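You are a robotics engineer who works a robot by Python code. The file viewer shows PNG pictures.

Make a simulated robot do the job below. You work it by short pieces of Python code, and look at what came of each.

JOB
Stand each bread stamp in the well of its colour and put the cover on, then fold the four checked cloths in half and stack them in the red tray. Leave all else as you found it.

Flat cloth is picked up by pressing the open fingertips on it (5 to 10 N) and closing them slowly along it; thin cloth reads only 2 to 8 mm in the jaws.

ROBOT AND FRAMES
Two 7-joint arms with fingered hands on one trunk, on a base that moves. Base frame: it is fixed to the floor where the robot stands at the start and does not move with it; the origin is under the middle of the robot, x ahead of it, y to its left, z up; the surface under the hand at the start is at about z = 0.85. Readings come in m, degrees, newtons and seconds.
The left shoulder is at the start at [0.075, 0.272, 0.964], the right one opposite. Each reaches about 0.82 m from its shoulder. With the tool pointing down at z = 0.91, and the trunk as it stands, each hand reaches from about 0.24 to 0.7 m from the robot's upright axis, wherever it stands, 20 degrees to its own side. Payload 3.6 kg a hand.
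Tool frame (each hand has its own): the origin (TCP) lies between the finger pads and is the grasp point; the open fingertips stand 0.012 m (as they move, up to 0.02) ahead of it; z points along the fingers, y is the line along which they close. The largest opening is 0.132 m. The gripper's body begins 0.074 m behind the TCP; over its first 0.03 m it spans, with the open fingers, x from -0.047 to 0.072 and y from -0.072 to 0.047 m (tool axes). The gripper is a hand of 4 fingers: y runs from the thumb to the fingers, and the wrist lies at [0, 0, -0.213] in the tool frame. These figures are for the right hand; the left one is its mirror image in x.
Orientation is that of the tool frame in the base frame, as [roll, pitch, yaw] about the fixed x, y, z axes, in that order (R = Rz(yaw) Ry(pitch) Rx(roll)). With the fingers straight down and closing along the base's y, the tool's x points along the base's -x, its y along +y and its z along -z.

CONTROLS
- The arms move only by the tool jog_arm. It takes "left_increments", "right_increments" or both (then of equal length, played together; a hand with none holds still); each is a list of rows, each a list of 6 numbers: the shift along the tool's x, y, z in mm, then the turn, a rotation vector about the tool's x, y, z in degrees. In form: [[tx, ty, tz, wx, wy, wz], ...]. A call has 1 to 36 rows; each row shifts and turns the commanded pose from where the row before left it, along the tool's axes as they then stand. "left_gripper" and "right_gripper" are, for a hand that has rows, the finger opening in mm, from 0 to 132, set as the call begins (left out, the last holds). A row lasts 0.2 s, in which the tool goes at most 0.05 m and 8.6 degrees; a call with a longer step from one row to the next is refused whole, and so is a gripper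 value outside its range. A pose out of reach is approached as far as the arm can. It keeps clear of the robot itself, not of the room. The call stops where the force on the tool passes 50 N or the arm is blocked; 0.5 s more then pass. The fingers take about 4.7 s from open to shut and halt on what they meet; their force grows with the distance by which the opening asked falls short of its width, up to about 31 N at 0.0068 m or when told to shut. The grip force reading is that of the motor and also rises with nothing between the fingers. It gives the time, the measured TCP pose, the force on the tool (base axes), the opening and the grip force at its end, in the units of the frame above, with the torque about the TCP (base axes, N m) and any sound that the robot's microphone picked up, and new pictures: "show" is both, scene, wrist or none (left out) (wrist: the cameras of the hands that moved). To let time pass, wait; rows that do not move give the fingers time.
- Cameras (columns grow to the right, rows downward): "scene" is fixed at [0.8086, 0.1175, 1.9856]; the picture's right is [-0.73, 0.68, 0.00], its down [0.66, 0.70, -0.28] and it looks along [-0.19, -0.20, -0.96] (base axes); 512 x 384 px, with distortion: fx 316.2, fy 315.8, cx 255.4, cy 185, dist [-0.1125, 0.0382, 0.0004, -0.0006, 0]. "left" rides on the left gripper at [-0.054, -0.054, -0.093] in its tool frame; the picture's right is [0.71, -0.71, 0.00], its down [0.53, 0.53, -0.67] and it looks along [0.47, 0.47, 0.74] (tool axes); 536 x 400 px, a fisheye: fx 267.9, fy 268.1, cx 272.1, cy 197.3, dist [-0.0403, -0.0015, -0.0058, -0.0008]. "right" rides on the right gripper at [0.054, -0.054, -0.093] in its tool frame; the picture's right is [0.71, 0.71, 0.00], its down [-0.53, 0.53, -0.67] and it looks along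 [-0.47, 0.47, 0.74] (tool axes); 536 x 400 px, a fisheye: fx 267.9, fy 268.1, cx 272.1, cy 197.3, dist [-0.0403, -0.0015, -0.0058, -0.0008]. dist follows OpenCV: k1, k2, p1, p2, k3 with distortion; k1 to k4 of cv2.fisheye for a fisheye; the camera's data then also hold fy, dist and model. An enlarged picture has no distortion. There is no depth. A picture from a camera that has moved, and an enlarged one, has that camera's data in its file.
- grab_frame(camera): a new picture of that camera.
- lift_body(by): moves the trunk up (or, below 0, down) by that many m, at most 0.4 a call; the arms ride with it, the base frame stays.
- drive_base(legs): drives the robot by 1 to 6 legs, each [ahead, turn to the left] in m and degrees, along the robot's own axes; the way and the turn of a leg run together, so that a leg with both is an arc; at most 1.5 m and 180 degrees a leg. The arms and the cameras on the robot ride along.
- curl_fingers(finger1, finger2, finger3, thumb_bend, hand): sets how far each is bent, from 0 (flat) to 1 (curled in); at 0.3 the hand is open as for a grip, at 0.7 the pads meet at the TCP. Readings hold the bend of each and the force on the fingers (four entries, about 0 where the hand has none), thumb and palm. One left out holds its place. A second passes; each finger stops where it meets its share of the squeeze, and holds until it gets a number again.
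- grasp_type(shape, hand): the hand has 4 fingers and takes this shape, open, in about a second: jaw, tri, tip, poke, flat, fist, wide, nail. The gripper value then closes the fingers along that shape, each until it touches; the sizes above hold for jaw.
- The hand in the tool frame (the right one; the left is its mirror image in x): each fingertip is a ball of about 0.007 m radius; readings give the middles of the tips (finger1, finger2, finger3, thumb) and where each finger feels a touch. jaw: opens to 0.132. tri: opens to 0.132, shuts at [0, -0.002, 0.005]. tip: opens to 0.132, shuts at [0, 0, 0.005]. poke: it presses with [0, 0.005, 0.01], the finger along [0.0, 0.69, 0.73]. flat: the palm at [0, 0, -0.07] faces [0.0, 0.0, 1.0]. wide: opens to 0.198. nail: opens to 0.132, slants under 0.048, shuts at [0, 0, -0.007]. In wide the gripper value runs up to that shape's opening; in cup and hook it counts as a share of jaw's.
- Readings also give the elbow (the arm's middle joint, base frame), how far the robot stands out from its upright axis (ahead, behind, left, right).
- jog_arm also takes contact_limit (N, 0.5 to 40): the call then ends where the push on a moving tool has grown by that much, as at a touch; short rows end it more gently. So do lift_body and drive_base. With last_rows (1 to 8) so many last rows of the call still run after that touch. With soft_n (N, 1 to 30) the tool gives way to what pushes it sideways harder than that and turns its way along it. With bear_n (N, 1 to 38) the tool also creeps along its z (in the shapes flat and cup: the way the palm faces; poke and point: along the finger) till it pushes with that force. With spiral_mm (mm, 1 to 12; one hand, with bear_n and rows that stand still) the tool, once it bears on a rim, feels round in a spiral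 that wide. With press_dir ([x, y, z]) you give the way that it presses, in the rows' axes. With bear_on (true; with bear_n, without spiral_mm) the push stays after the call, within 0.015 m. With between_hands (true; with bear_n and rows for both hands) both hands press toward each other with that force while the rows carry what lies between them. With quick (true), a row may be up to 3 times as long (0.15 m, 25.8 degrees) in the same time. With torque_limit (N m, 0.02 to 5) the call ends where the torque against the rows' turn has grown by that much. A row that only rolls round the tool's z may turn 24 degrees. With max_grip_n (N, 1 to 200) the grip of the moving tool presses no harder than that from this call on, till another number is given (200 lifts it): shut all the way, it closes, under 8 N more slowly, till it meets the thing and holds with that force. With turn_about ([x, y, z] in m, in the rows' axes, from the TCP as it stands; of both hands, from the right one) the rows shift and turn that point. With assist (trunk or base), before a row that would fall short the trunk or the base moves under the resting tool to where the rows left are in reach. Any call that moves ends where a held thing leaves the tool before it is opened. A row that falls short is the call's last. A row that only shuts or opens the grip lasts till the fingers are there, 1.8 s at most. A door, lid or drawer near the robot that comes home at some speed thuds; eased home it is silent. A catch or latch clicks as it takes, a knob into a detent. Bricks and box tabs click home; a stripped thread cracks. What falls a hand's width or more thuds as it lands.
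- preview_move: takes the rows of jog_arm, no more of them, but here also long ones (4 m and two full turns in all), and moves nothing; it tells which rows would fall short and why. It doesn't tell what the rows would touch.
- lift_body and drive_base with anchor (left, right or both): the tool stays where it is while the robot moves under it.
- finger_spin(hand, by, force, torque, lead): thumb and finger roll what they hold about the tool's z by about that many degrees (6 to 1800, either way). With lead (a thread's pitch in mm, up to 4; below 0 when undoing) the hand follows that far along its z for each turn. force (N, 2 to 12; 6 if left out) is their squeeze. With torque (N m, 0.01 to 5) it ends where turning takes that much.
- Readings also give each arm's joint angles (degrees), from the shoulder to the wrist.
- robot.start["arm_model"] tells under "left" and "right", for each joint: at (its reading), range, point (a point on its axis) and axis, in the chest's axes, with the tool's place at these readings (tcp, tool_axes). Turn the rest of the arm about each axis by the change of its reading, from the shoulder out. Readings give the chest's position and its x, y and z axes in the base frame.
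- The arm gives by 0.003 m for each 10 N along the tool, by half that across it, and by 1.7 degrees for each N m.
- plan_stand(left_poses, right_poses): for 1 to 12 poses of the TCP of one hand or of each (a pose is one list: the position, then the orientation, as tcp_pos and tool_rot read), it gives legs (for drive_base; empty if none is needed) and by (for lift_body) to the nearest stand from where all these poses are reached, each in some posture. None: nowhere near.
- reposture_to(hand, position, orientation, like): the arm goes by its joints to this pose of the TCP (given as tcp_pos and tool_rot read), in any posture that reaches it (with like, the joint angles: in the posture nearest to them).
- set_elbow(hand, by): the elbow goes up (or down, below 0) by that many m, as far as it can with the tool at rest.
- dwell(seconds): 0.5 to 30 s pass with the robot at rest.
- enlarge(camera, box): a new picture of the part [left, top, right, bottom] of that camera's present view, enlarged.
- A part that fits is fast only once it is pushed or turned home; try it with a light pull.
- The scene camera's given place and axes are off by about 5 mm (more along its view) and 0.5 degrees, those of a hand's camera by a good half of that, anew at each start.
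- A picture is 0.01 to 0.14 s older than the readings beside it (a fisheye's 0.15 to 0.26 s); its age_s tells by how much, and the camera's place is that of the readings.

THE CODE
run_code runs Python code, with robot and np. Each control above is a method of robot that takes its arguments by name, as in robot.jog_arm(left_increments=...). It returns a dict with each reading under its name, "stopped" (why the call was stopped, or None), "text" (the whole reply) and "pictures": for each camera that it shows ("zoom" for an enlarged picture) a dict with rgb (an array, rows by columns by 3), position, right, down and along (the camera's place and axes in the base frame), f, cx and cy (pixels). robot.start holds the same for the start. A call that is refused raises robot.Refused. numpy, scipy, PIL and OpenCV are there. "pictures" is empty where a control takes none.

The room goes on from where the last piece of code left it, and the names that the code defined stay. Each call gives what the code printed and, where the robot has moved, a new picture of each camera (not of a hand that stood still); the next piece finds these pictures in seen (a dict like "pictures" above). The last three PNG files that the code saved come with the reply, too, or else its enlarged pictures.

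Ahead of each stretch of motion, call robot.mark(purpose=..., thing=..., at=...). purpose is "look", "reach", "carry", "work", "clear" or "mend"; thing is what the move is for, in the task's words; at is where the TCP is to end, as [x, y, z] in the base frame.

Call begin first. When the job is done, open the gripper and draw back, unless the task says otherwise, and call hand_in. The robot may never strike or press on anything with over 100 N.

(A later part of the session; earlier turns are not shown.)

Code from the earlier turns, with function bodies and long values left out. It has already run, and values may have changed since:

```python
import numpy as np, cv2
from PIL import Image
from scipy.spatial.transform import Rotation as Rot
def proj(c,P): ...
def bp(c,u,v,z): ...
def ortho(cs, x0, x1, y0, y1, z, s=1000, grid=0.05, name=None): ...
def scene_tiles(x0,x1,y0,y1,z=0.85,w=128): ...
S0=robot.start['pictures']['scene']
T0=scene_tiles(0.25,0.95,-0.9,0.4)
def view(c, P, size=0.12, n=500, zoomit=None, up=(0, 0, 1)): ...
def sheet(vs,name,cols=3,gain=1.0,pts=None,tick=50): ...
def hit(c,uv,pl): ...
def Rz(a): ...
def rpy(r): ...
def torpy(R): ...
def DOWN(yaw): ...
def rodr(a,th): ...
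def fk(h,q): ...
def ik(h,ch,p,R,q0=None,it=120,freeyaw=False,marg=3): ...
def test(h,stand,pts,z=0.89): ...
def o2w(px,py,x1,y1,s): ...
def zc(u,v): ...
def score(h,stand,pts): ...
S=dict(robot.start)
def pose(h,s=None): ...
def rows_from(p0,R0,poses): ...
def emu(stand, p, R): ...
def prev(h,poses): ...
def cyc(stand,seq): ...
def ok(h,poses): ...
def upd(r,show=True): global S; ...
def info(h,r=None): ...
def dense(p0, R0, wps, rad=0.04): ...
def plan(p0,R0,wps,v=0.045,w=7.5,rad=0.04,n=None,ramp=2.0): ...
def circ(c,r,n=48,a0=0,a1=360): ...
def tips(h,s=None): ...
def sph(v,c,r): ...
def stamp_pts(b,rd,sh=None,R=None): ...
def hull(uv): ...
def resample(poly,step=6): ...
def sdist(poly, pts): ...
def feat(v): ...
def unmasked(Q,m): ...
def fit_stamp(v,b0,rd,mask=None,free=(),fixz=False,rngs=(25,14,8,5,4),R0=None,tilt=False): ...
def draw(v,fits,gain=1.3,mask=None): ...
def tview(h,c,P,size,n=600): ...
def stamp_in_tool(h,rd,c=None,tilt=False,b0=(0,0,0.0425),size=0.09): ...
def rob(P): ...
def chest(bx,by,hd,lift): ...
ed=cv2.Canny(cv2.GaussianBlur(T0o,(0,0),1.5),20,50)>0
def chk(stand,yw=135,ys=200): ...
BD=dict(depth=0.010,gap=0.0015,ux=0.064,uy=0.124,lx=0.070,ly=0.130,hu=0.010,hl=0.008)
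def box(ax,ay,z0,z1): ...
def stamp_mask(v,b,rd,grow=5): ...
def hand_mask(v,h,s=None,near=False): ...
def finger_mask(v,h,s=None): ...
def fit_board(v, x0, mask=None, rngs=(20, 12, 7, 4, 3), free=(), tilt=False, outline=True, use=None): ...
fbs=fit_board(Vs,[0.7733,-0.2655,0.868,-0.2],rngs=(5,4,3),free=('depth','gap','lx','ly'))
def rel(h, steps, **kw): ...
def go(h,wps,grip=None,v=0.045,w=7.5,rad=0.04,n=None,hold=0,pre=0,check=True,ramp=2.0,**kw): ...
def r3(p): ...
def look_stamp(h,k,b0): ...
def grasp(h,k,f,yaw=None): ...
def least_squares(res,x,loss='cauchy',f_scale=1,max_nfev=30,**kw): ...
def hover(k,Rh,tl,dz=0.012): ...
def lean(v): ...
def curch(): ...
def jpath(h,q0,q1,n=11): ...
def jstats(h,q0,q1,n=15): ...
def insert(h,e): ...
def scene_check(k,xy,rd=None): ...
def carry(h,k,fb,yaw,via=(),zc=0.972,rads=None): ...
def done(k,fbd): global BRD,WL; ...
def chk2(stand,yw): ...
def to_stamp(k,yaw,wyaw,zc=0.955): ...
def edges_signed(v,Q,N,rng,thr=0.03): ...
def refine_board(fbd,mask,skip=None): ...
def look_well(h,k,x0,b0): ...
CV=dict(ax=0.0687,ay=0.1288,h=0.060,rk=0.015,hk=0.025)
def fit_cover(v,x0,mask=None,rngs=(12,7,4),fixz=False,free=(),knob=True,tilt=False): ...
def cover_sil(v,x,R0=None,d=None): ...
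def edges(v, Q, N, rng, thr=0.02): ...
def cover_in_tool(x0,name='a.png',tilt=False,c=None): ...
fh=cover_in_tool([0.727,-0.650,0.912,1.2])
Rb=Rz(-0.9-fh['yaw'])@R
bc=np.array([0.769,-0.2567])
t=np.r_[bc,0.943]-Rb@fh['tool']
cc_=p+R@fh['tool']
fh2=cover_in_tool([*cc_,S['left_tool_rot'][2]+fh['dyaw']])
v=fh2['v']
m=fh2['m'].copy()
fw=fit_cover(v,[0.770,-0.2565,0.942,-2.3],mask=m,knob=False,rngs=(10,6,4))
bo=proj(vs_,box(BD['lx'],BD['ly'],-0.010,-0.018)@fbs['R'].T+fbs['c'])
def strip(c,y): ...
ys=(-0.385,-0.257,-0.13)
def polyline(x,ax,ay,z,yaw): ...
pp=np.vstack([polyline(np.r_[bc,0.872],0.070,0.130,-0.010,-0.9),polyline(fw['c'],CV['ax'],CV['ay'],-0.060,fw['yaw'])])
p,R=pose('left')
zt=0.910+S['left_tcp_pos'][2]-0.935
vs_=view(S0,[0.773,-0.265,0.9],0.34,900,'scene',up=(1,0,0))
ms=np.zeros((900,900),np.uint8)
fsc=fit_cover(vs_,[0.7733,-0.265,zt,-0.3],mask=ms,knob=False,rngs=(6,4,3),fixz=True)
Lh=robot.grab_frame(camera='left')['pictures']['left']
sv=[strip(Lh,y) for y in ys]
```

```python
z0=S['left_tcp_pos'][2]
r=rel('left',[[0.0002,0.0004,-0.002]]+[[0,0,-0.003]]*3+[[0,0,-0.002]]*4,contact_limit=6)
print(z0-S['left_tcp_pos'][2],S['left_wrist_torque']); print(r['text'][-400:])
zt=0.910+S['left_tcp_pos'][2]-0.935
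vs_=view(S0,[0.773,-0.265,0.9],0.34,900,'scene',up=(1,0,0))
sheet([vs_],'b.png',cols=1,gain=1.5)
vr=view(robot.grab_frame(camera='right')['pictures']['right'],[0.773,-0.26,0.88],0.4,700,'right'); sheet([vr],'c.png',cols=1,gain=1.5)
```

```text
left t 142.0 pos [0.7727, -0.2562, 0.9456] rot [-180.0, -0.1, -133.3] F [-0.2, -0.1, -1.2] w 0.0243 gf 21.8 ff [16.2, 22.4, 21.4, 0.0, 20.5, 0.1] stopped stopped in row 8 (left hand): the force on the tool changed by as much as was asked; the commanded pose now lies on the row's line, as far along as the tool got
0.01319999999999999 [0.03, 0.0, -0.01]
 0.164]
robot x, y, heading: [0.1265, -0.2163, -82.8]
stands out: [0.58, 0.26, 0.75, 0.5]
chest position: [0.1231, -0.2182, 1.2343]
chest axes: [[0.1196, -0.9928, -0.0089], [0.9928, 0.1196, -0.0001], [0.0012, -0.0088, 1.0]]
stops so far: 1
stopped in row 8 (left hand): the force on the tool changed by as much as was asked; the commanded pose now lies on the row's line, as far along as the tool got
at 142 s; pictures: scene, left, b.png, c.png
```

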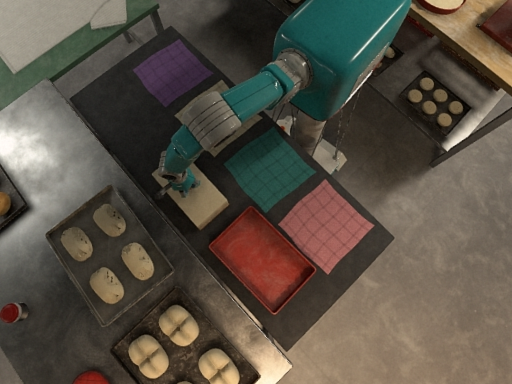

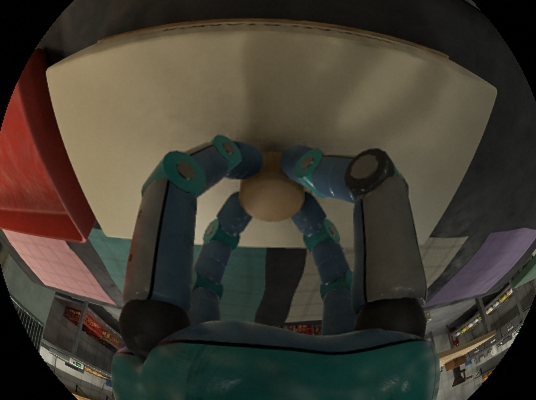

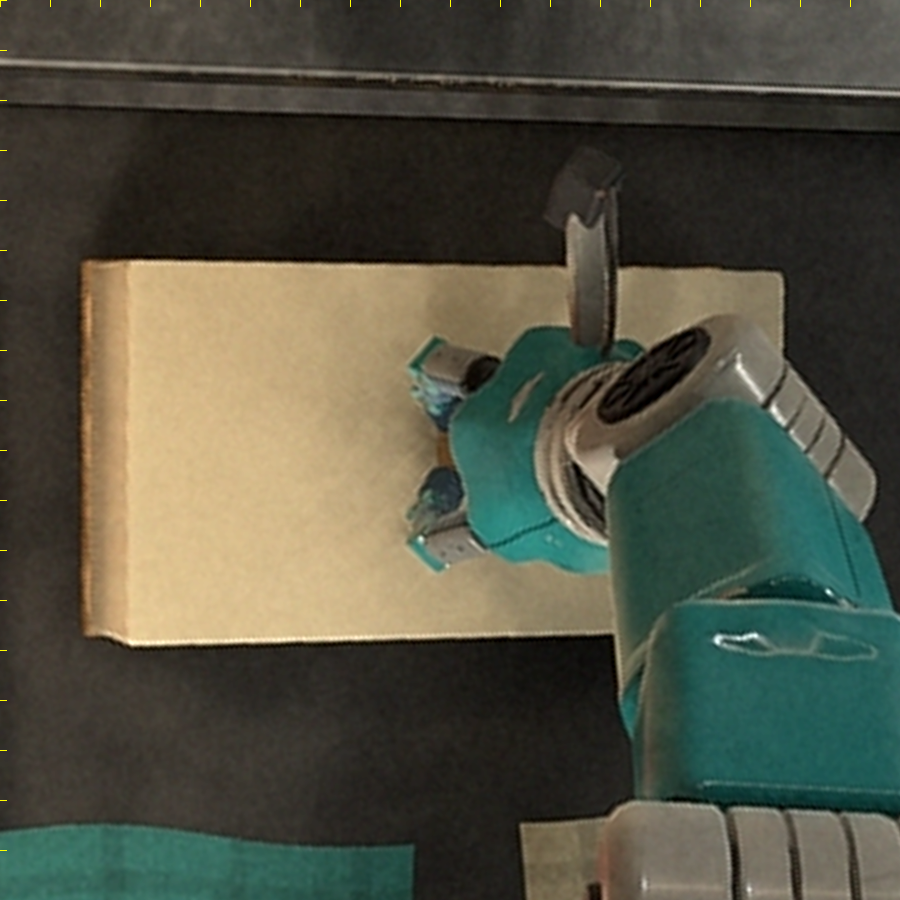

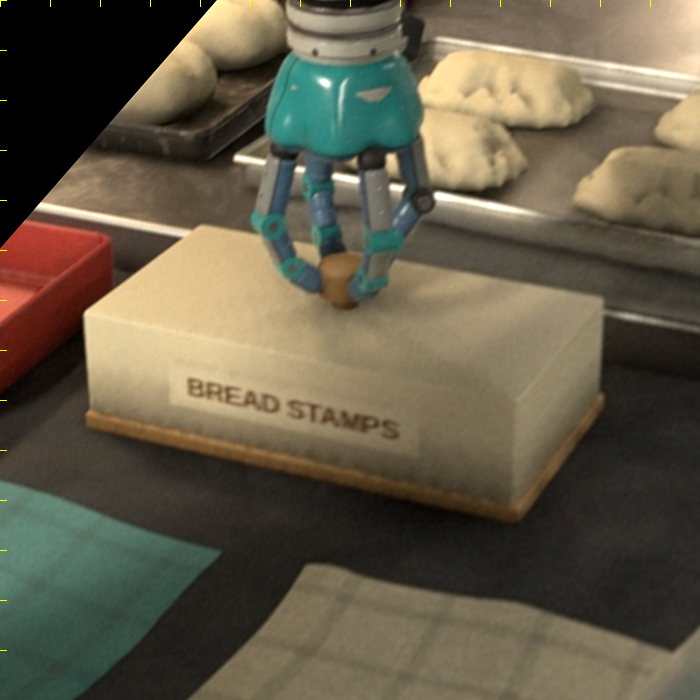

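```python
R2=robot.grab_frame(camera='right')['pictures']['right']; Sc3=robot.grab_frame(camera='scene')['pictures']['scene']
print(R2['position'])
_=ortho(R2,-1.0,0.7,-1.7,0.5,0.0,s=450,grid=0.1,name='a.png')
im=np.array(Image.open('a.png')).astype(float); Image.fromarray(np.clip(im*1.6,0,255).astype(np.uint8)).save('a.png')
for z in (0.1,0.2,0.25,0.3): print(z,bp(Sc3,437,160,z).round(3),bp(Sc3,380,103,z).round(3))
print('leg foot',bp(Sc3,433,166,0).round(3))
vv=view(Sc3,[-0.55,0.2,0.2],1.0,700,'scene',up=(1,0,0)); sheet([vv],'b.png',cols=1,gain=1.4)
```

```text
[-0.1964 -0.7009  1.4173]
0.1 [-0.558  0.415  0.1  ] [-0.597 -0.122  0.1  ]
0.2 [-0.486  0.399  0.2  ] [-0.523 -0.109  0.2  ]
0.25 [-0.449  0.391  0.25 ] [-0.485 -0.103  0.25 ]
0.3 [-0.413  0.383  0.3  ] [-0.448 -0.097  0.3  ]
leg foot [-0.573  0.437 -0.   ]
at 142 s; pictures: a.png, b.png
```

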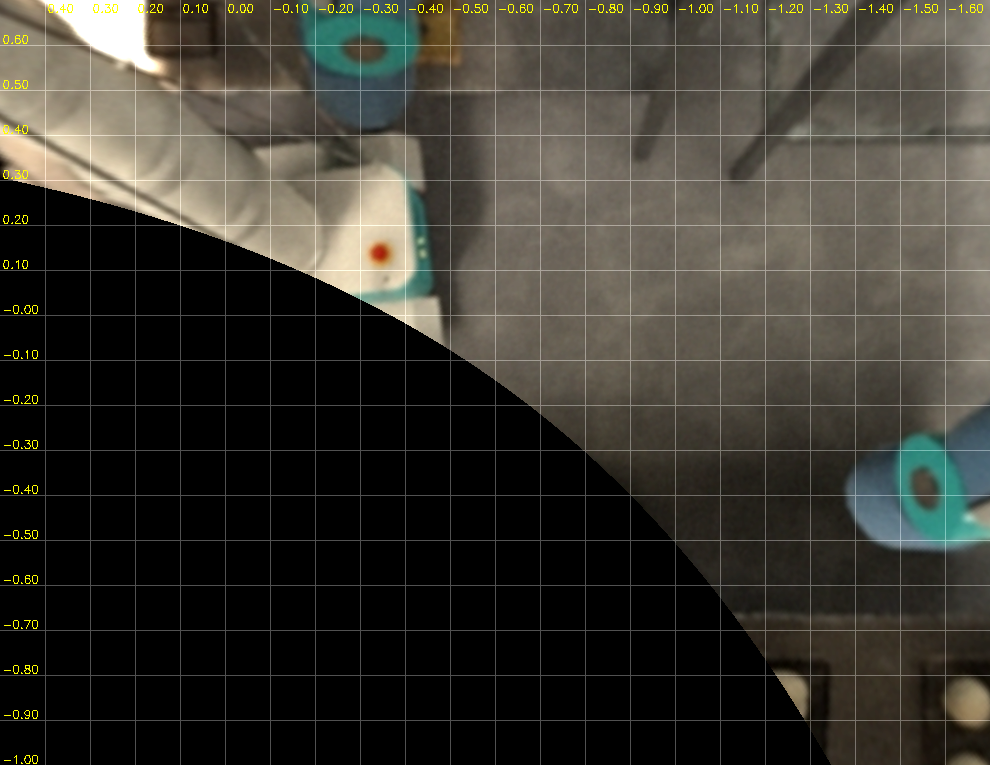

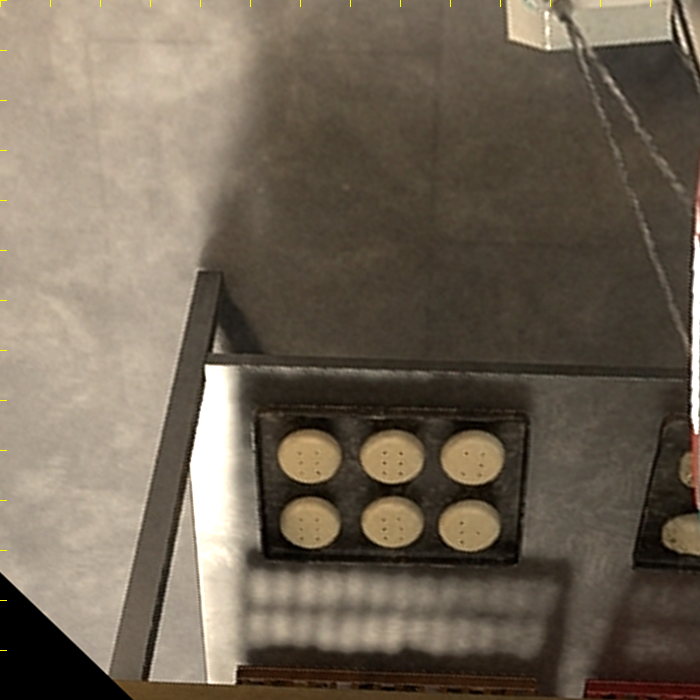

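```python
def simdrive(start,legs,a=0.047):
    x,y,h=start; h=np.radians(h); mx=-9; mn=9
    for d,t in legs:
        n=60
        for i in range(n):
            dh=np.radians(t)/n; hm=h+dh/2
            x+=d/n*np.cos(hm)+a*dh*np.sin(hm); y+=d/n*np.sin(hm)-a*dh*np.cos(hm); h+=dh
            ex=0.25*abs(np.cos(h))+0.225*abs(np.sin(h)); mx=max(mx,x+ex); mn=min(mn,x-ex)
        print('  leg',d,t,'->',round(x,3),round(y,3),round(np.degrees(h),1),'max x',round(mx,3),'min x',round(mn,3))
    return x,y,np.degrees(h)
simdrive((0.0739,-0.0338,-62),[[0.05,-21],[0.135,0]])
cur=tuple(S['robot x, y, heading'])
PS=simdrive(cur,[[0.05,-11],[0.16,-5],[0.2,-4],[0,90]])
def TL(yaw,tilt=0,hd=0): return Rz(hd)@Rot.from_euler('y',-tilt,degrees=True).as_matrix()@DOWN(yaw)
def prev2(pl,pr):
    a={}
    for h,ps_ in (('left',pl),('right',pr)):
        p,R=pose(h); a[h+'_increments']=rows_from(p,R,ps_)
    try: t=robot.preview_move(**a)['text']
    except robot.Refused as e: t='REFUSED '+str(e)
    bad=[l[:230] for l in t.split('\n') if 'fingertips' not in l]
    return ('would fall short' not in t and 'REFUSED' not in t),bad
curst=(*cur,0.3)
def ready(h,z=1.08):
    s=1 if h=='left' else -1; x,y,hd=S['robot x, y, heading']
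    return Rz(hd)@np.array([0.46,s*0.11,z])+[x,y,0],DOWN(235+hd)
def seq2(stand,seq):
    out={}
    for h,s in (('left',1),('right',-1)):
        out[h]=[emu(stand,[x,y+s*0.105,z],TL(225,t)) for x,y,z,t in seq]
    return out
pL,RL=pose('left')
for lift in (0.3,0.2):
    a=seq2((*PS,lift),[(0.497,-0.735,0.92,0),(0.497,-0.735,0.864,0),(0.497,-0.735,1.08,0)])
    for T in [(0.13,0.04,0),(0.13,0.0,0)]:
        b=seq2((*T,lift),[(0.55,0.09,1.06,10),(0.84,0.092,1.04,35),(0.82,0.092,0.97,32),(0.73,0.092,0.87,25),(0.7,0.09,0.95,20),(0.497,-0.135,0.92,0),(0.497,-0.135,0.864,0),(0.497,-0.135,1.05,0),(0.497,0.165,0.92,0),(0.497,0.165,0.864,0),(0.497,0.165,1.05,0)])
        print(lift,T,prev2([(pL+[0,0,0.08],RL),ready('left')]+a['left']+b['left'],[pose('right'),ready('right')]+a['right']+b['right']))
```

```text
leg 0.05 -21 -> 0.105 -0.076 -83.0 max x 0.39 min x -0.241
  leg 0.135 0 -> 0.122 -0.21 -83.0 max x 0.39 min x -0.241
  leg 0.05 -11 -> 0.137 -0.266 -93.8 max x 0.381 min x -0.127
  leg 0.16 -5 -> 0.124 -0.425 -98.8 max x 0.384 min x -0.137
  leg 0.2 -4 -> 0.089 -0.622 -102.8 max x 0.384 min x -0.186
  leg 0 90 -> 0.033 -0.658 -12.8 max x 0.384 min x -0.294
0.3 (0.13, 0.04, 0) (True, ['every row is in reach'])
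0.3 (0.13, 0.0, 0) (False, ["right hand would fall short: row 7, 8 (row 7: the arm would meet the robot's body; short by 0.003 m and 0.0 degrees; another posture of the arm reaches the last pose; with assist the robot looks for a place from which the rows are"])
0.2 (0.13, 0.04, 0) (True, ['every row is in reach'])
0.2 (0.13, 0.0, 0) (True, ['every row is in reach'])
at 142 s; pictures: scene
```

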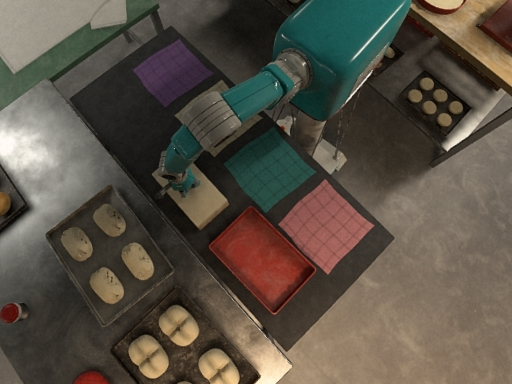

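```python
def go2(wl,wr,gl=None,gr=None,v=0.045,w=7.5,rad=0.04,n=None,pre=0,hold=0,ramp=2.0,check=True,**kw):
    W={'left':wl,'right':wr}
    n=n or max(len(plan(*pose(h),W[h],v,w,rad,None,ramp)) for h in W)
    a={h+'_increments':[[0.]*6]*pre+rows_from(*pose(h),plan(*pose(h),W[h],v,w,rad,n,ramp))+[[0.]*6]*hold for h in W}
    if check:
        t=robot.preview_move(**a)['text']
        if 'would fall short' in t: raise RuntimeError(t)
    if gl is not None: a['left_gripper']=gl
    if gr is not None: a['right_gripper']=gr
    r=upd(robot.jog_arm(**a,**kw)); info('left'); info('right'); return r
pL,RL=pose('left'); rl,rr=ready('left'),ready('right')
robot.mark(purpose='clear',thing='cover',at=r3(rl[0]))
go2([(pL+[0,0,0.08],RL),([0.62,-0.52,1.07],DOWN(190)),rl],[rr],gl=42,gr=42,pre=3,rad=[0.035,0.15])
print(S['left_joint angles'],S['right_joint angles'])
robot.mark(purpose='reach',thing='purple checked cloth',at=[0.497,-0.63,0.865])
r=upd(robot.drive_base(legs=[[0.05,-11],[0.16,-5],[0.2,-4],[0,92]])); print(r['text'][-420:]); info('left'); info('right')
```

```text
left t 150.2 pos [0.2945, -0.6594, 1.0795] rot [-179.9, 0.0, 152.1] F [-0.4, -0.1, -0.1] w 0.0443 gf 0.0 ff [0.0, 0.1, 0.0, 0.0, 0.0, 0.0] stopped None
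right t 150.2 pos [0.0746, -0.6859, 1.0825] rot [179.8, -0.2, 152.3] F [0.2, 0.1, -0.9] w 0.0418 gf 0.2 ff [0.0, 0.0, 0.0, 0.0, 0.0, 0.0] stopped None
[86.4, 41.6, -67.7, 94.9, -86.3, 94.6, 36.0] [95.8, 41.8, -79.8, 93.2, 101.7, -86.0, -75.3]
31, 1.3159]
trunk travel left (down, up): [-0.511, 0.164]
robot x, y, heading: [0.0296, -0.6474, -54.8]
stands out: [0.57, 0.26, 0.44, 0.43]
chest position: [0.0343, -0.6488, 1.2342]
chest axes: [[0.5764, -0.8171, -0.0092], [0.8171, 0.5765, 0.0], [0.0053, -0.0075, 1.0]]
stops so far: 2
stopped in leg 4: the robot was blocked (the scanner: something stands in the base's way); the commanded pose is now the measured one
left t 160.2 pos [0.396, -0.9545, 1.0798] rot [-179.9, 0.1, -179.1] F [-0.3, -0.1, 0.1] w 0.0443 gf 0.1 ff [0.0, 0.1, 0.0, 0.0, 0.0, 0.0] stopped stopped in leg 4: the robot was blocked (the scanner: something stands in the base's way); the commanded pose is now the measured one
right t 160.2 pos [0.2145, -1.082, 1.0825] rot [179.9, 0.0, -179.3] F [0.0, 0.2, -0.4] w 0.0418 gf 0.0 ff [0.1, 0.0, 0.0, 0.1, 0.1, 0.0] stopped stopped in leg 4: the robot was blocked (the scanner: something stands in the base's way); the commanded pose is now the measured one
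at 160 s; pictures: scene, right, left
```

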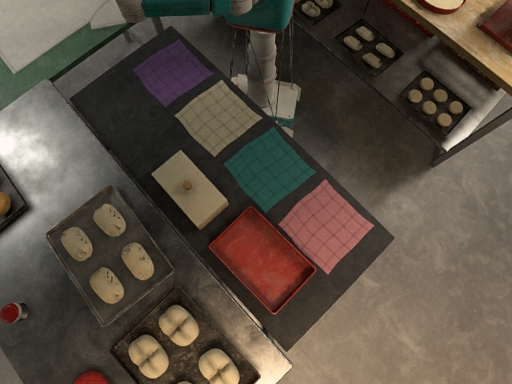

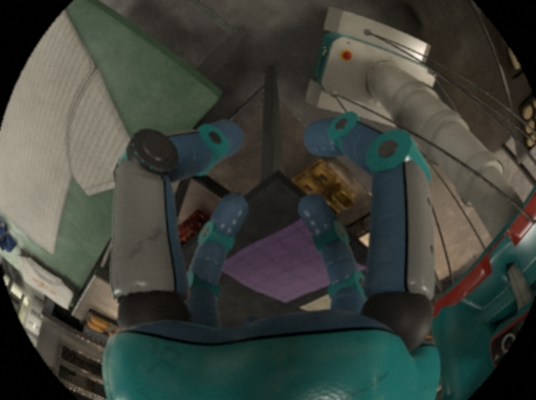

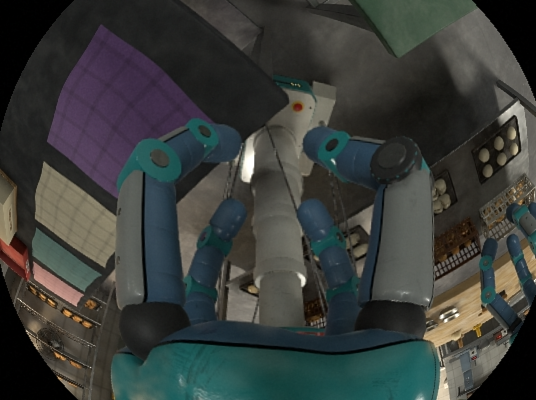

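```python
R3=seen['right']; L4=seen['left']
x,y,hd=S['robot x, y, heading']
foot=np.array([[0.25,0.225,0.06],[0.25,-0.225,0.06],[-0.25,-0.225,0.06],[-0.25,0.225,0.06]])@Rz(hd).T+[x,y,0]
fp=np.vstack([np.linspace(foot[i],foot[(i+1)%4],30) for i in range(4)]); shelf=np.linspace([0.40,-0.93,0.25],[0.40,0.3,0.25],100)
v1=view(R3,[0.2,-0.7,0.15],1.0,800,'right',up=(1,0,0)); v2=view(L4,[0.1,-0.7,0.15],1.0,800,'left',up=(-1,0,0))
sheet([v1,v2],'a.png',cols=2,gain=1.8,pts=[np.vstack([fp,shelf])]*2)
A=ortho(R3,0.3,0.92,-0.9,0.38,0.85,s=1000,grid=0); B=ortho(L4,0.3,0.92,-0.9,0.38,0.85,s=1000,grid=0)
for im in (A,B):
    im[:]=np.clip(im*1.5,0,255); im[ed]=(0,255,255)
Image.fromarray(np.hstack([A[:,680:],B[:,680:]])).save('b.png')
```

```text
at 160 s; pictures: a.png, b.png
```

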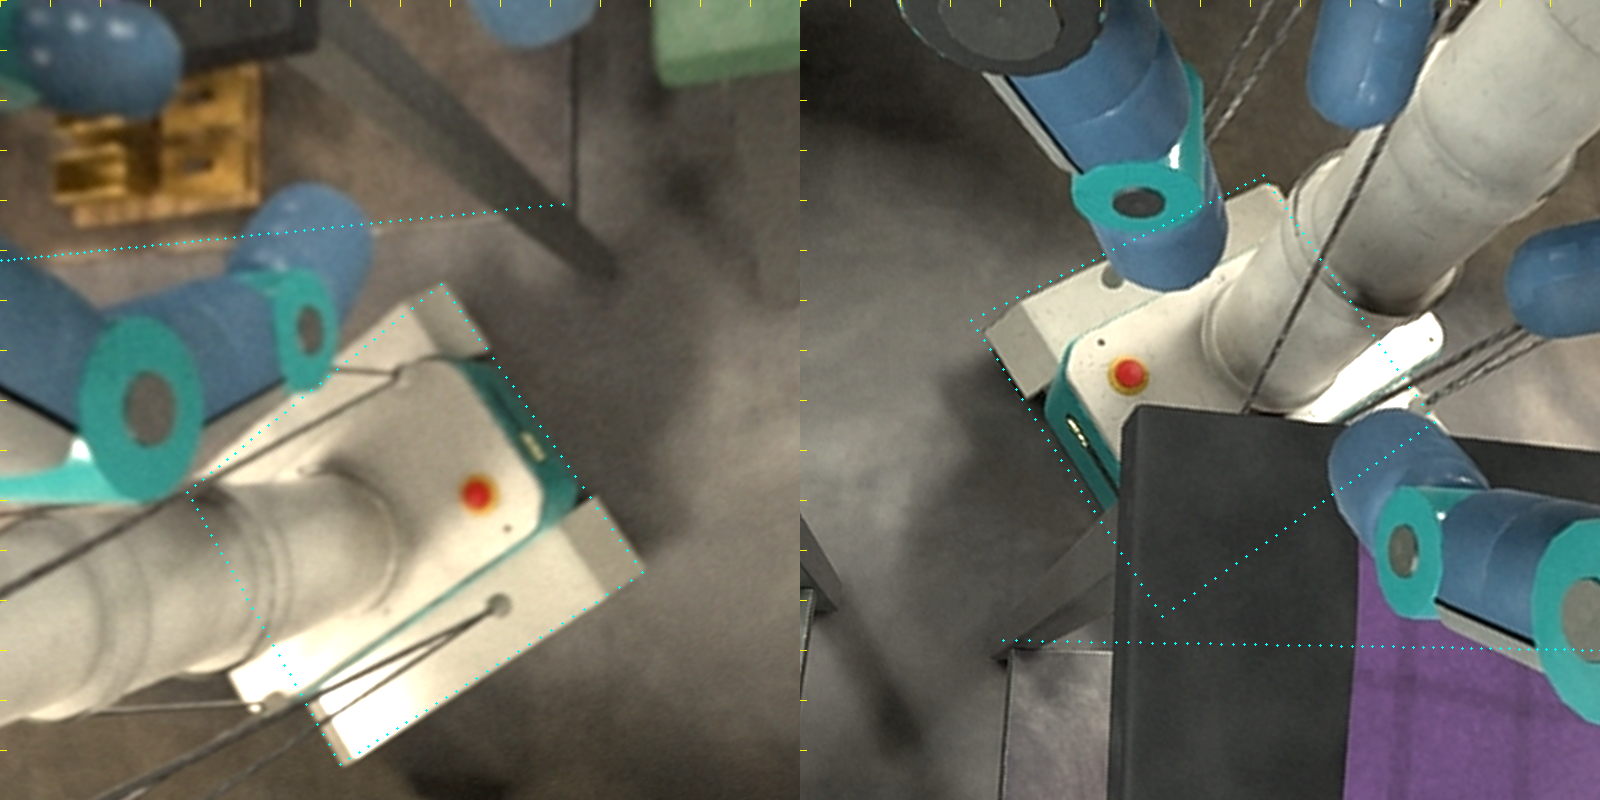

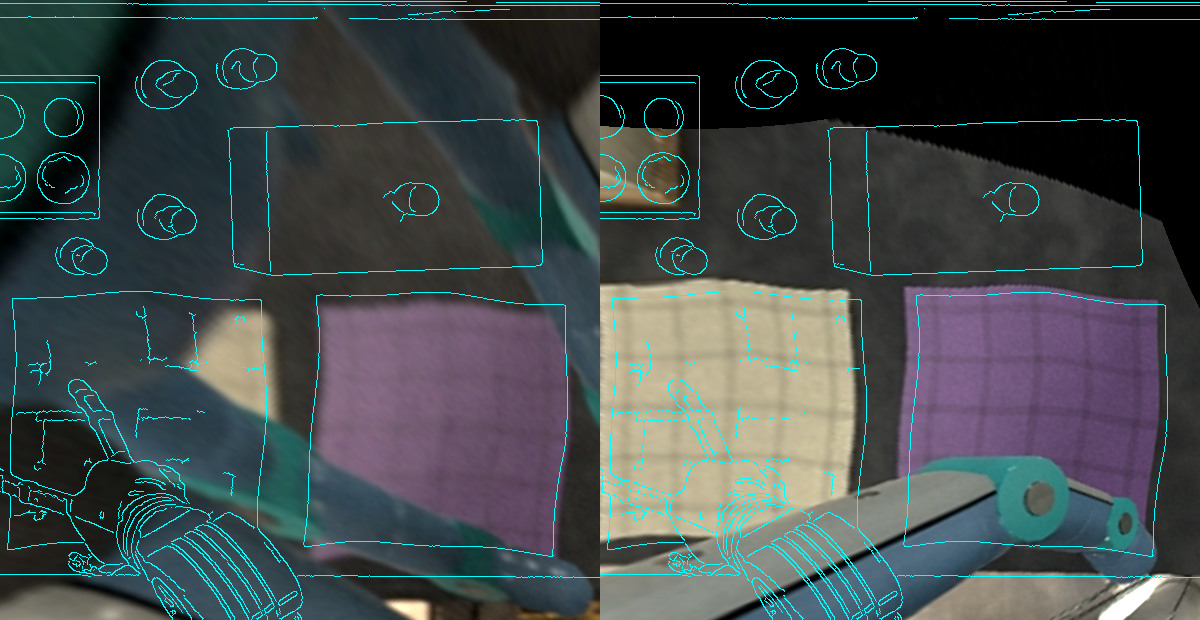

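```python
PS=simdrive(tuple(S['robot x, y, heading']),[[-0.035,45]])
a=seq2((*PS,0.3),[(0.497,-0.735,0.92,0),(0.497,-0.735,0.864,0),(0.497,-0.735,1.08,0)])
print(prev2(a['left'],a['right']))
r=upd(robot.drive_base(legs=[[-0.035,45]])); print(r['text'][-330:]); info('left'); info('right')
```

```text
leg -0.035 45 -> -0.018 -0.66 -9.8 max x 0.358 min x -0.327
(True, ['every row is in reach'])
1.2, -85.1, -74.9]
right_elbow: [0.271, -1.083, 1.316]
trunk travel left (down, up): [-0.511, 0.164]
robot x, y, heading: [0.0036, -0.6671, -9.9]
stands out: [0.56, 0.26, 0.44, 0.42]
chest position: [0.0047, -0.6682, 1.2344]
chest axes: [[0.9849, -0.1729, -0.0095], [0.1729, 0.9849, 0.0004], [0.0093, -0.002, 1.0]]
stops so far: 2
left t 162.8 pos [0.4763, -0.6291, 1.0798] rot [-179.9, 0.1, -134.3] F [-0.1, -0.2, -0.2] w 0.0443 gf 0.1 ff [0.1, 0.0, 0.0, 0.1, 0.0, 0.0] stopped None
right t 162.8 pos [0.4384, -0.8469, 1.0822] rot [179.9, 0.0, -134.5] F [-0.1, 0.2, -0.2] w 0.0418 gf 0.0 ff [0.0, 0.1, 0.0, 0.0, 0.1, 0.0] stopped None
at 163 s; pictures: scene, right, left
```

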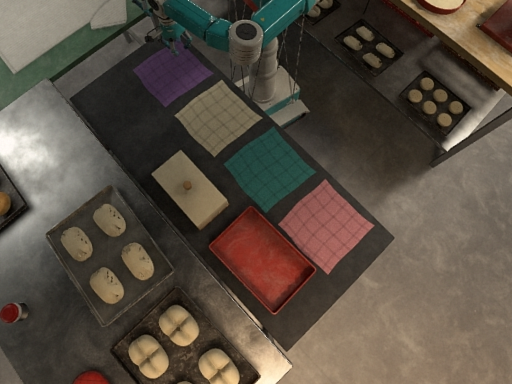

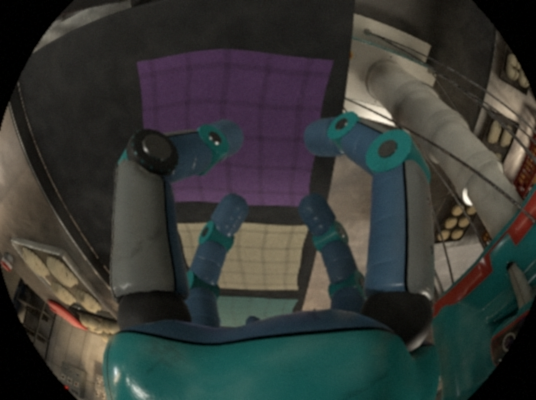

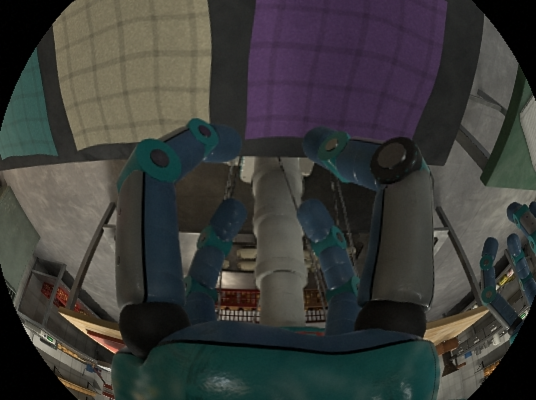

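```python
ZT=0.852
def cloth_outline(cs,cx,cy,half=0.16,s=2000,z=ZT,seed=None):
    x0,x1,y0,y1=cx-half,cx+half,cy-half,cy+half
    im=ortho(cs,x0,x1,y0,y1,z,s=s,grid=0); f=cv2.GaussianBlur(im,(0,0),1.5).astype(np.float32)
    n=im.shape[0]; sd=seed or (n//2,n//2); ref=np.median(f[sd[0]-40:sd[0]+40,sd[1]-40:sd[1]+40].reshape(-1,3),0)
    ch=f/(f.sum(2,keepdims=True)+1); rc=ref/ref.sum(); gc=np.array([0.345,0.335,0.32])
    d=rc-gc; tt=((ch-gc)@d)/(d@d); perp=np.linalg.norm(ch-gc-tt[...,None]*d,axis=2)
    m=((tt>0.55)&(perp<0.05)&(f.sum(2)>0.55*ref.sum())).astype(np.uint8)
    m=cv2.morphologyEx(m,cv2.MORPH_OPEN,np.ones((3,3),np.uint8)); m=cv2.morphologyEx(m,cv2.MORPH_CLOSE,np.ones((7,7),np.uint8))
    nl,lab=cv2.connectedComponents(m); m=(lab==lab[sd]).astype(np.uint8)
    c=max(cv2.findContours(m,cv2.RETR_EXTERNAL,cv2.CHAIN_APPROX_NONE)[0],key=len)[:,0,:]
    W=np.stack([x1-(c[:,1]+.5)/s,y1-(c[:,0]+.5)/s],-1)
    return W,im,m,(x1,y1,s)
def cloth_geo(W):
    ctr=W.mean(0); idx={k:int(((W-ctr)@np.array(d)).argmax()) for k,d in dict(fl=(1,1),fr=(1,-1),nl=(-1,1),nr=(-1,-1)).items()}
    def side(a,b):
        i,j=idx[a],idx[b]; n=len(W); f=np.arange(i,i+(j-i)%n+1)%n; g=np.arange(j,j+(i-j)%n+1)[::-1]%n
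        P=W[f if len(f)<len(g) else g]; P=P[np.r_[np.arange(0,len(P)-10,20),len(P)-1]]
        s=np.r_[0,np.cumsum(np.linalg.norm(np.diff(P,axis=0),axis=1))]
        return np.array([np.interp(s[-1]/2,s,P[:,0]),np.interp(s[-1]/2,s,P[:,1])]),s[-1]
    g={k:W[i] for k,i in idx.items()}; g['ml'],g['Ll']=side('fl','nl'); g['mr'],g['Lr']=side('fr','nr'); g['mf'],g['Lf']=side('fl','fr'); g['mn'],g['Ln']=side('nl','nr'); return g
CC={'pink':(0.497,0.165),'teal':(0.497,-0.135),'beige':(0.497,-0.437),'purple':(0.497,-0.735)}
CG={}; ims=[]
for k,(cx,cy) in CC.items():
    cs=T0 if k=='purple' else scene_tiles(cx-0.15,cx+0.15,cy-0.15,cy+0.15)
    W,im,m,fr=cloth_outline(cs,cx,cy,half=0.15); g=cloth_geo(W); CG[k]=g; g['W']=W; g['im']=im.copy(); g['fr']=fr
    print(k,{a:np.round(b,4).tolist() for a,b in g.items() if a not in('W','im','fr')})
    im=np.clip(im*1.5,0,255).astype(np.uint8).copy()
    px=lambda P:(int((fr[1]-P[1])*fr[2]),int((fr[0]-P[0])*fr[2]))
    for P in W[::8]: cv2.circle(im,px(P),1,(0,255,255),-1)
    cv2.line(im,px(g['ml']),px(g['mr']),(255,255,0),1); ims.append(dict(rgb=im))
sheet(ims,'a.png',cols=2)
R4=seen['right']; L5=seen['left']
def ov(c,k,name=None,dx=0,dy=0):
    cx,cy=CC[k]; im=np.clip(ortho(c,cx-0.15,cx+0.15,cy-0.15,cy+0.15,ZT,s=2000,grid=0)*1.7,0,255).astype(np.uint8).copy(); fr=CG[k]['fr']
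    for P in CG[k]['W'][::8]: cv2.circle(im,(int((fr[1]-P[1]-dy)*fr[2]),int((fr[0]-P[0]-dx)*fr[2])),1,(0,255,255),-1)
    return dict(rgb=im)
sheet([ov(L5,'purple'),ov(R4,'purple')],'b.png',cols=2)
```

```text
pink {'fl': [0.6228, 0.2898], 'nl': [0.3708, 0.2882], 'nr': [0.3743, 0.0408], 'ml': [0.4969, 0.2875], 'Ll': 0.2525, 'mr': [0.4995, 0.0342], 'Lr': 0.2512, 'mf': [0.6308, 0.1655], 'Lf': 0.2494, 'mn': [0.3788, 0.1647], 'Ln': 0.2486}
teal {'fl': [0.6288, -0.0198], 'nl': [0.3793, -0.0028], 'nr': [0.3652, -0.2488], 'ml': [0.504, -0.0125], 'Ll': 0.2506, 'mr': [0.489, -0.2645], 'Lr': 0.2499, 'mf': [0.6295, -0.1439], 'Lf': 0.2485, 'mn': [0.3781, -0.126], 'Ln': 0.2475}
beige {'fl': [0.6218, -0.3113], 'nl': [0.3708, -0.3068], 'nr': [0.3708, -0.5562], 'ml': [0.4964, -0.3107], 'Ll': 0.2515, 'mr': [0.4951, -0.565], 'Lr': 0.2497, 'mf': [0.6288, -0.4359], 'Lf': 0.2499, 'mn': [0.3763, -0.4314], 'Ln': 0.2505}
purple {'fl': [0.6248, -0.6162], 'nl': [0.3753, -0.6022], 'nr': [0.3652, -0.8507], 'ml': [0.5, -0.611], 'Ll': 0.2504, 'mr': [0.4888, -0.8647], 'Lr': 0.2494, 'mf': [0.6272, -0.7342], 'Lf': 0.2628, 'mn': [0.375, -0.7267], 'Ln': 0.2498}
at 163 s; pictures: a.png, b.png
```

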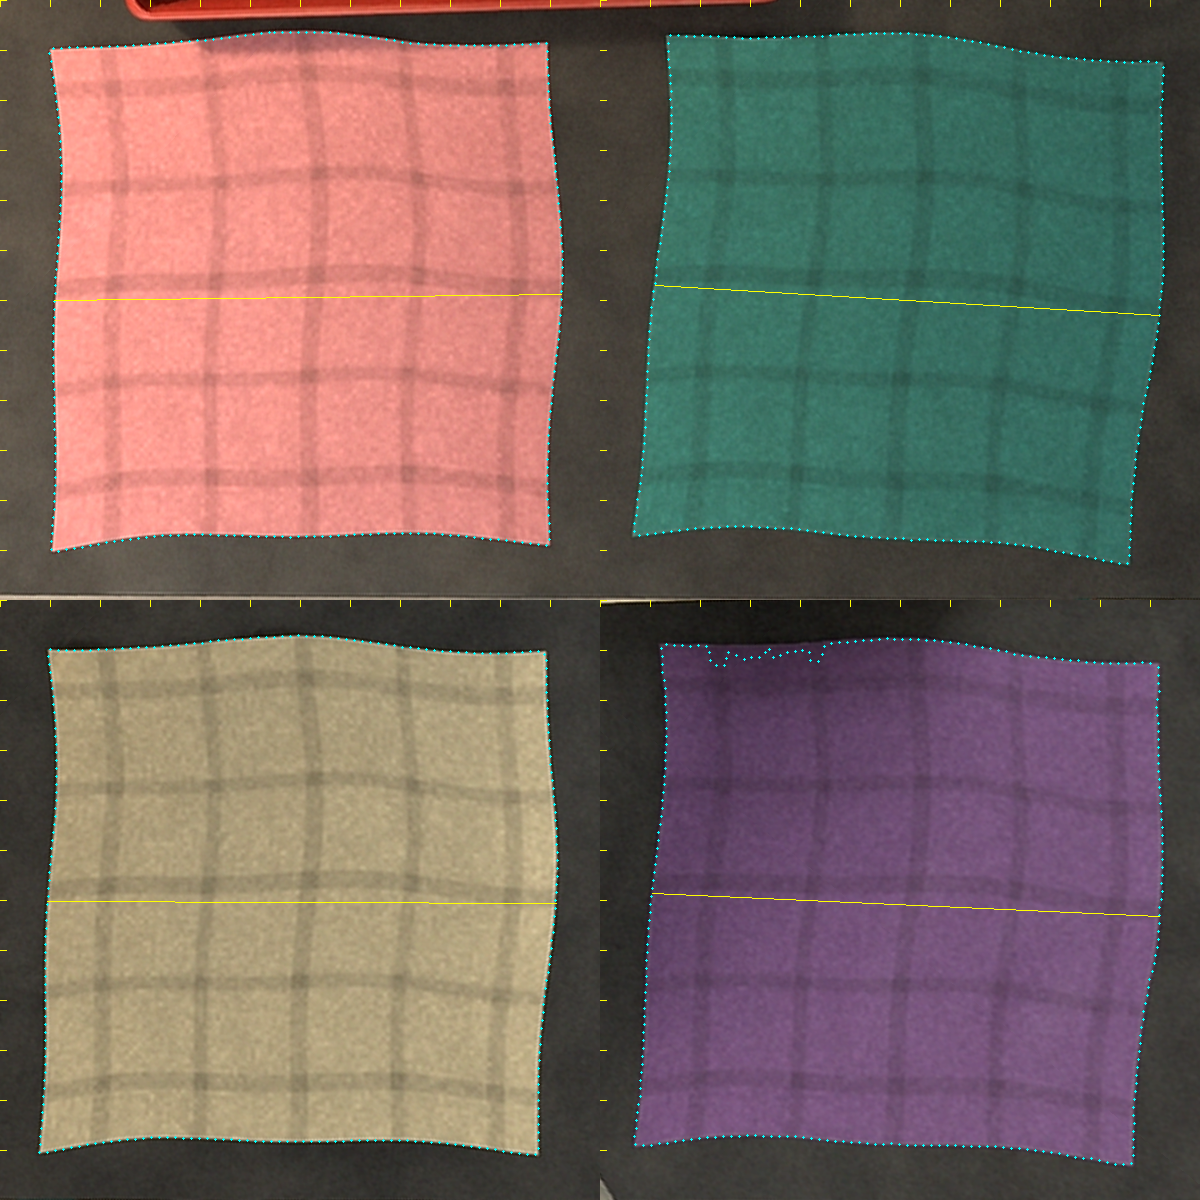

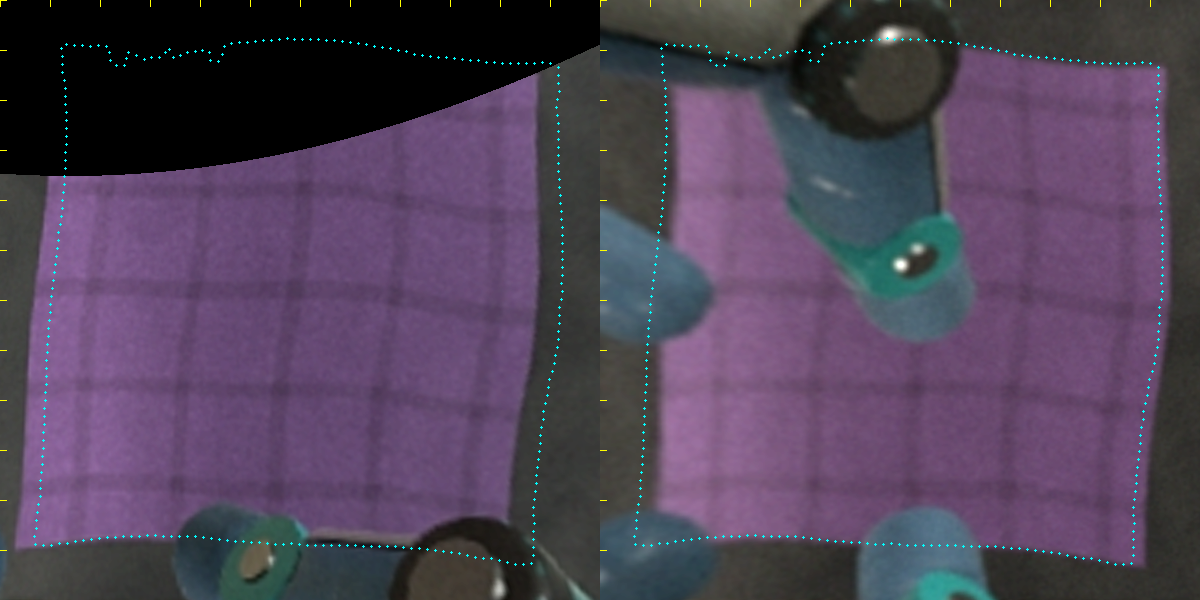

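```python
OFF={'left':np.array([-0.002,0.009]),'right':np.array([-0.002,-0.003])}
def pinch_pts(k,inset=0.024):
    g=CG[k]; a=(g['ml']+(g['fl']+g['nl'])/2)/2; b=(g['mr']+(g['fr']+g['nr'])/2)/2; d=(a-b)/np.linalg.norm(a-b)
    yaw=np.degrees(np.arctan2(-d[0],d[1]))
    return {'left':a-inset*d+[0.001,0],'right':b+inset*d+[0.001,0]},yaw
PP,cy_=pinch_pts('purple'); print(PP,cy_)
T_={h:PP[h]+OFF[h] for h in PP}; Rp=DOWN(225+cy_)
robot.mark(purpose='reach',thing='purple checked cloth',at=r3([*T_['left'],0.865]))
go2([([*T_['left'],0.95],Rp),([*T_['left'],0.882],Rp)],[([*T_['right'],0.95],Rp),([*T_['right'],0.882],Rp)],gl=36,gr=36,v=0.035,rad=0.04)
def look_pinch(k,PP):
    out=[]
    for h in ('left','right'):
        c=robot.grab_frame(camera=h)['pictures'][h]; p,R=pose(h)
        v=tview(h,c,[p[0],p[1],0.86],0.14,600)
        Wd=np.c_[CG[k]['W'][::6]+OFF[h],np.full(len(CG[k]['W'][::6]),ZT)]
        ml=np.linspace(np.r_[CG[k]['ml']+OFF[h],ZT],np.r_[CG[k]['mr']+OFF[h],ZT],60)
        pts=np.vstack([Wd,ml]+[sph(v,t,0.007) for t in tips(h)]); out.append((v,pts))
    cx,cy=CC[k]; v=view(S0,[cx,cy,0.86],0.3,600,'scene',up=(1,0,0))
    out.append((v,np.vstack([sph(v,t-np.r_[OFF[h],0],0.007) for h in ('left','right') for t in tips(h)])))
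    sheet([o[0] for o in out],'a.png',cols=3,gain=1.8,pts=[o[1] for o in out])
look_pinch('purple',PP)
```

```text
Traceback (most recent call last):
  File "code75", line 7, in <module>
    PP,cy_=pinch_pts('purple'); print(PP,cy_)
           ~~~~~~~~~^^^^^^^^^^
  File "code75", line 4, in pinch_pts
    g=CG[k]; a=(g['ml']+(g['fl']+g['nl'])/2)/2; b=(g['mr']+(g['fr']+g['nr'])/2)/2; d=(a-b)/np.linalg.norm(a-b)
                                                            ~~~~~~~^~~~~~~~
ValueError: operands could not be broadcast together with shapes (3,) (2,)
at 163 s; pictures: none, as the robot has not moved
```

```python
for k in CG:
    CG[k]['frame']=CG[k]['fr']; CG[k].update(cloth_geo(CG[k]['W']))
PP,cy_=pinch_pts('purple'); print(PP,cy_)
T_={h:PP[h]+OFF[h] for h in PP}; Rp=DOWN(225+cy_)
robot.mark(purpose='reach',thing='purple checked cloth',at=r3([*T_['left'],0.865]))
go2([([*T_['left'],0.95],Rp),([*T_['left'],0.882],Rp)],[([*T_['right'],0.95],Rp),([*T_['right'],0.882],Rp)],gl=36,gr=36,v=0.035,rad=0.04)
def look_pinch(k,PP):
    out=[]
    for h in ('left','right'):
        c=robot.grab_frame(camera=h)['pictures'][h]; p,R=pose(h)
        v=tview(h,c,[p[0],p[1],0.86],0.14,600)
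        Wd=np.c_[CG[k]['W'][::6]+OFF[h],np.full(len(CG[k]['W'][::6]),ZT)]
        ml=np.linspace(np.r_[CG[k]['ml']+OFF[h],ZT],np.r_[CG[k]['mr']+OFF[h],ZT],60)
        pts=np.vstack([Wd,ml]+[sph(v,t,0.007) for t in tips(h)]); out.append((v,pts))
    cx,cy=CC[k]; v=view(S0,[cx,cy,0.86],0.3,600,'scene',up=(1,0,0))
    out.append((v,np.vstack([sph(v,t-np.r_[OFF[h],0],0.007) for h in ('left','right') for t in tips(h)])))
    sheet([o[0] for o in out],'a.png',cols=3,gain=1.8,pts=[o[1] for o in out])
look_pinch('purple',PP)
```

```text
{'left': array([ 0.49997111, -0.63412376]), 'right': array([ 0.49109437, -0.83714791])} -2.5035257349194437
left t 165.0 pos [0.4976, -0.6244, 0.8814] rot [-179.9, -0.2, -137.3] F [-0.1, -0.3, -0.1] w 0.0354 gf 0.0 ff [0.1, 0.0, 0.0, 0.0, 0.0, 0.0] stopped None
right t 165.0 pos [0.489, -0.84, 0.8823] rot [-180.0, 0.0, -137.2] F [-0.4, 0.1, 0.0] w 0.0365 gf 0.0 ff [0.0, 0.1, 0.0, 0.0, 0.0, 0.1] stopped None
at 165 s; pictures: scene, right, left, a.png
```

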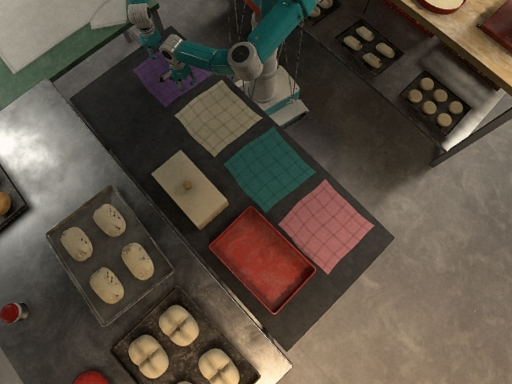

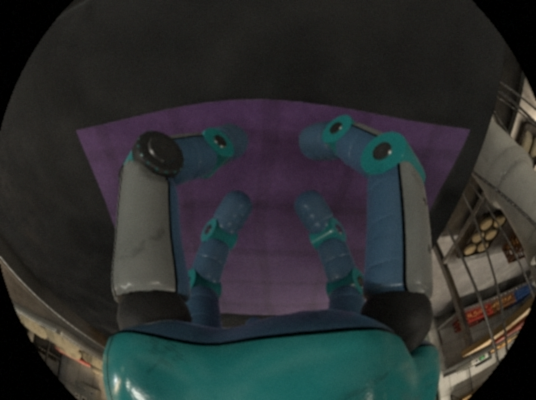

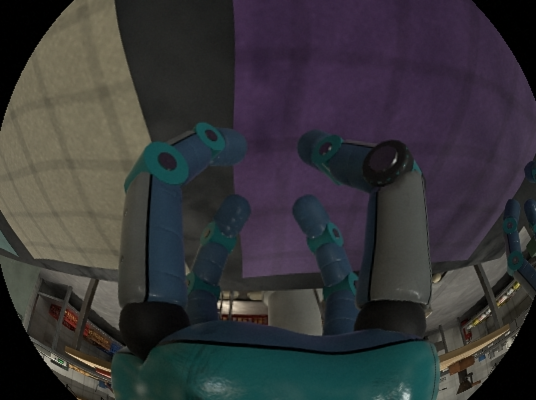

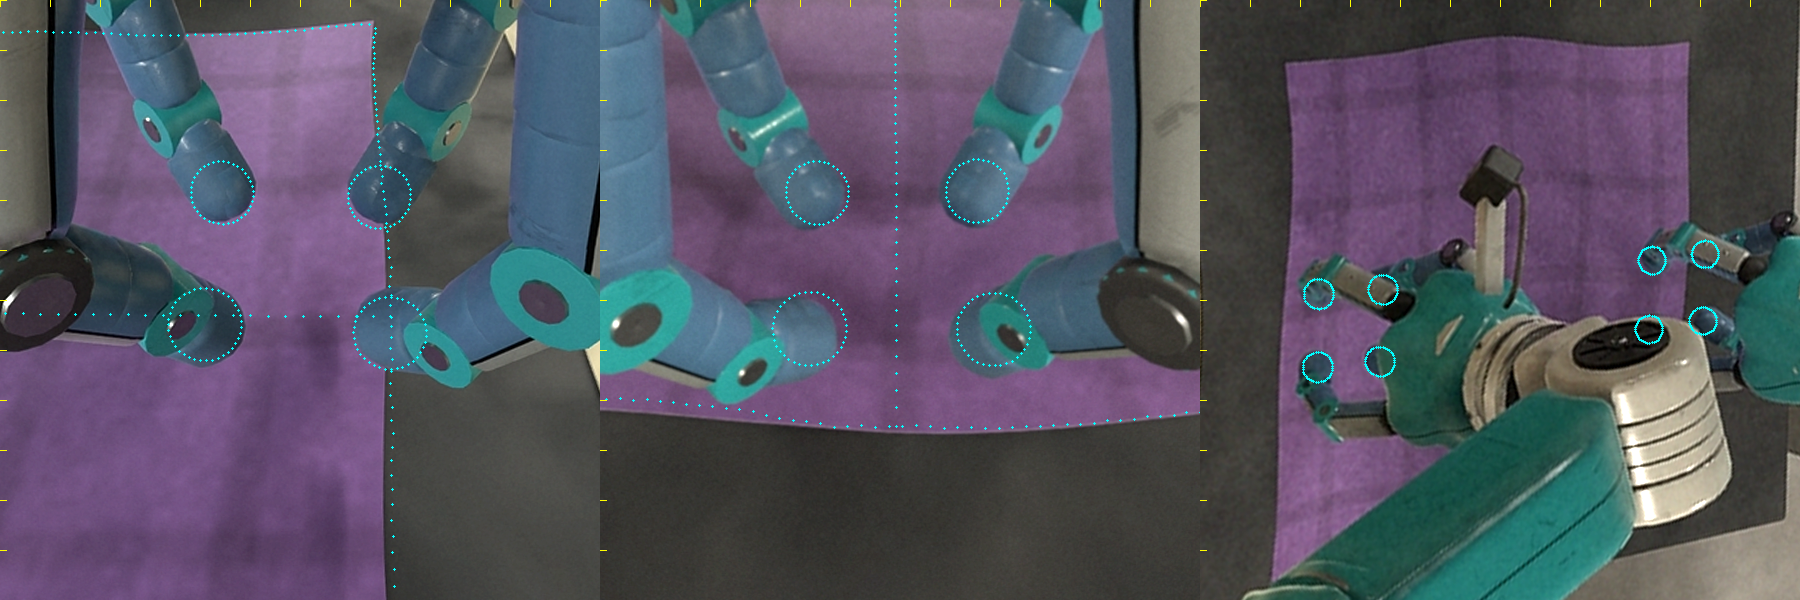

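```python
Z6=[0.]*6
def both(rows,**kw):
    r=upd(robot.jog_arm(left_increments=rows,right_increments=rows,**kw)); info('left'); info('right'); return r
robot.mark(purpose='work',thing='purple checked cloth',at=r3([*T_['left'],0.865]))
r=both([[0,0,7,0,0,0],[0,0,5,0,0,0]]+[Z6]*4,bear_n=7)
print(r['text'][-300:])
```

```text
left t 166.7 pos [0.4981, -0.625, 0.8621] rot [-179.8, 0.0, -137.4] F [0.1, 0.6, 6.9] w 0.0365 gf 0.1 ff [0.1, 0.1, 0.1, 0.0, 0.0, 0.0] stopped None
right t 166.7 pos [0.4891, -0.8399, 0.8612] rot [-179.8, 0.0, -137.8] F [-0.3, -0.7, 8.5] w 0.0367 gf 0.0 ff [0.0, 0.0, 0.1, 0.0, 0.1, 0.0] stopped None
 tool's z of: [260.0, -80.0]
trunk travel left (down, up): [-0.511, 0.164]
robot x, y, heading: [0.0031, -0.6673, -10.0]
stands out: [0.59, 0.26, 0.43, 0.37]
chest position: [0.0032, -0.6684, 1.2351]
chest axes: [[0.985, -0.1726, -0.0081], [0.1726, 0.985, 0.0], [0.008, -0.0014, 1.0]]
stops so far: 2
at 167 s; pictures: scene, right, left
```

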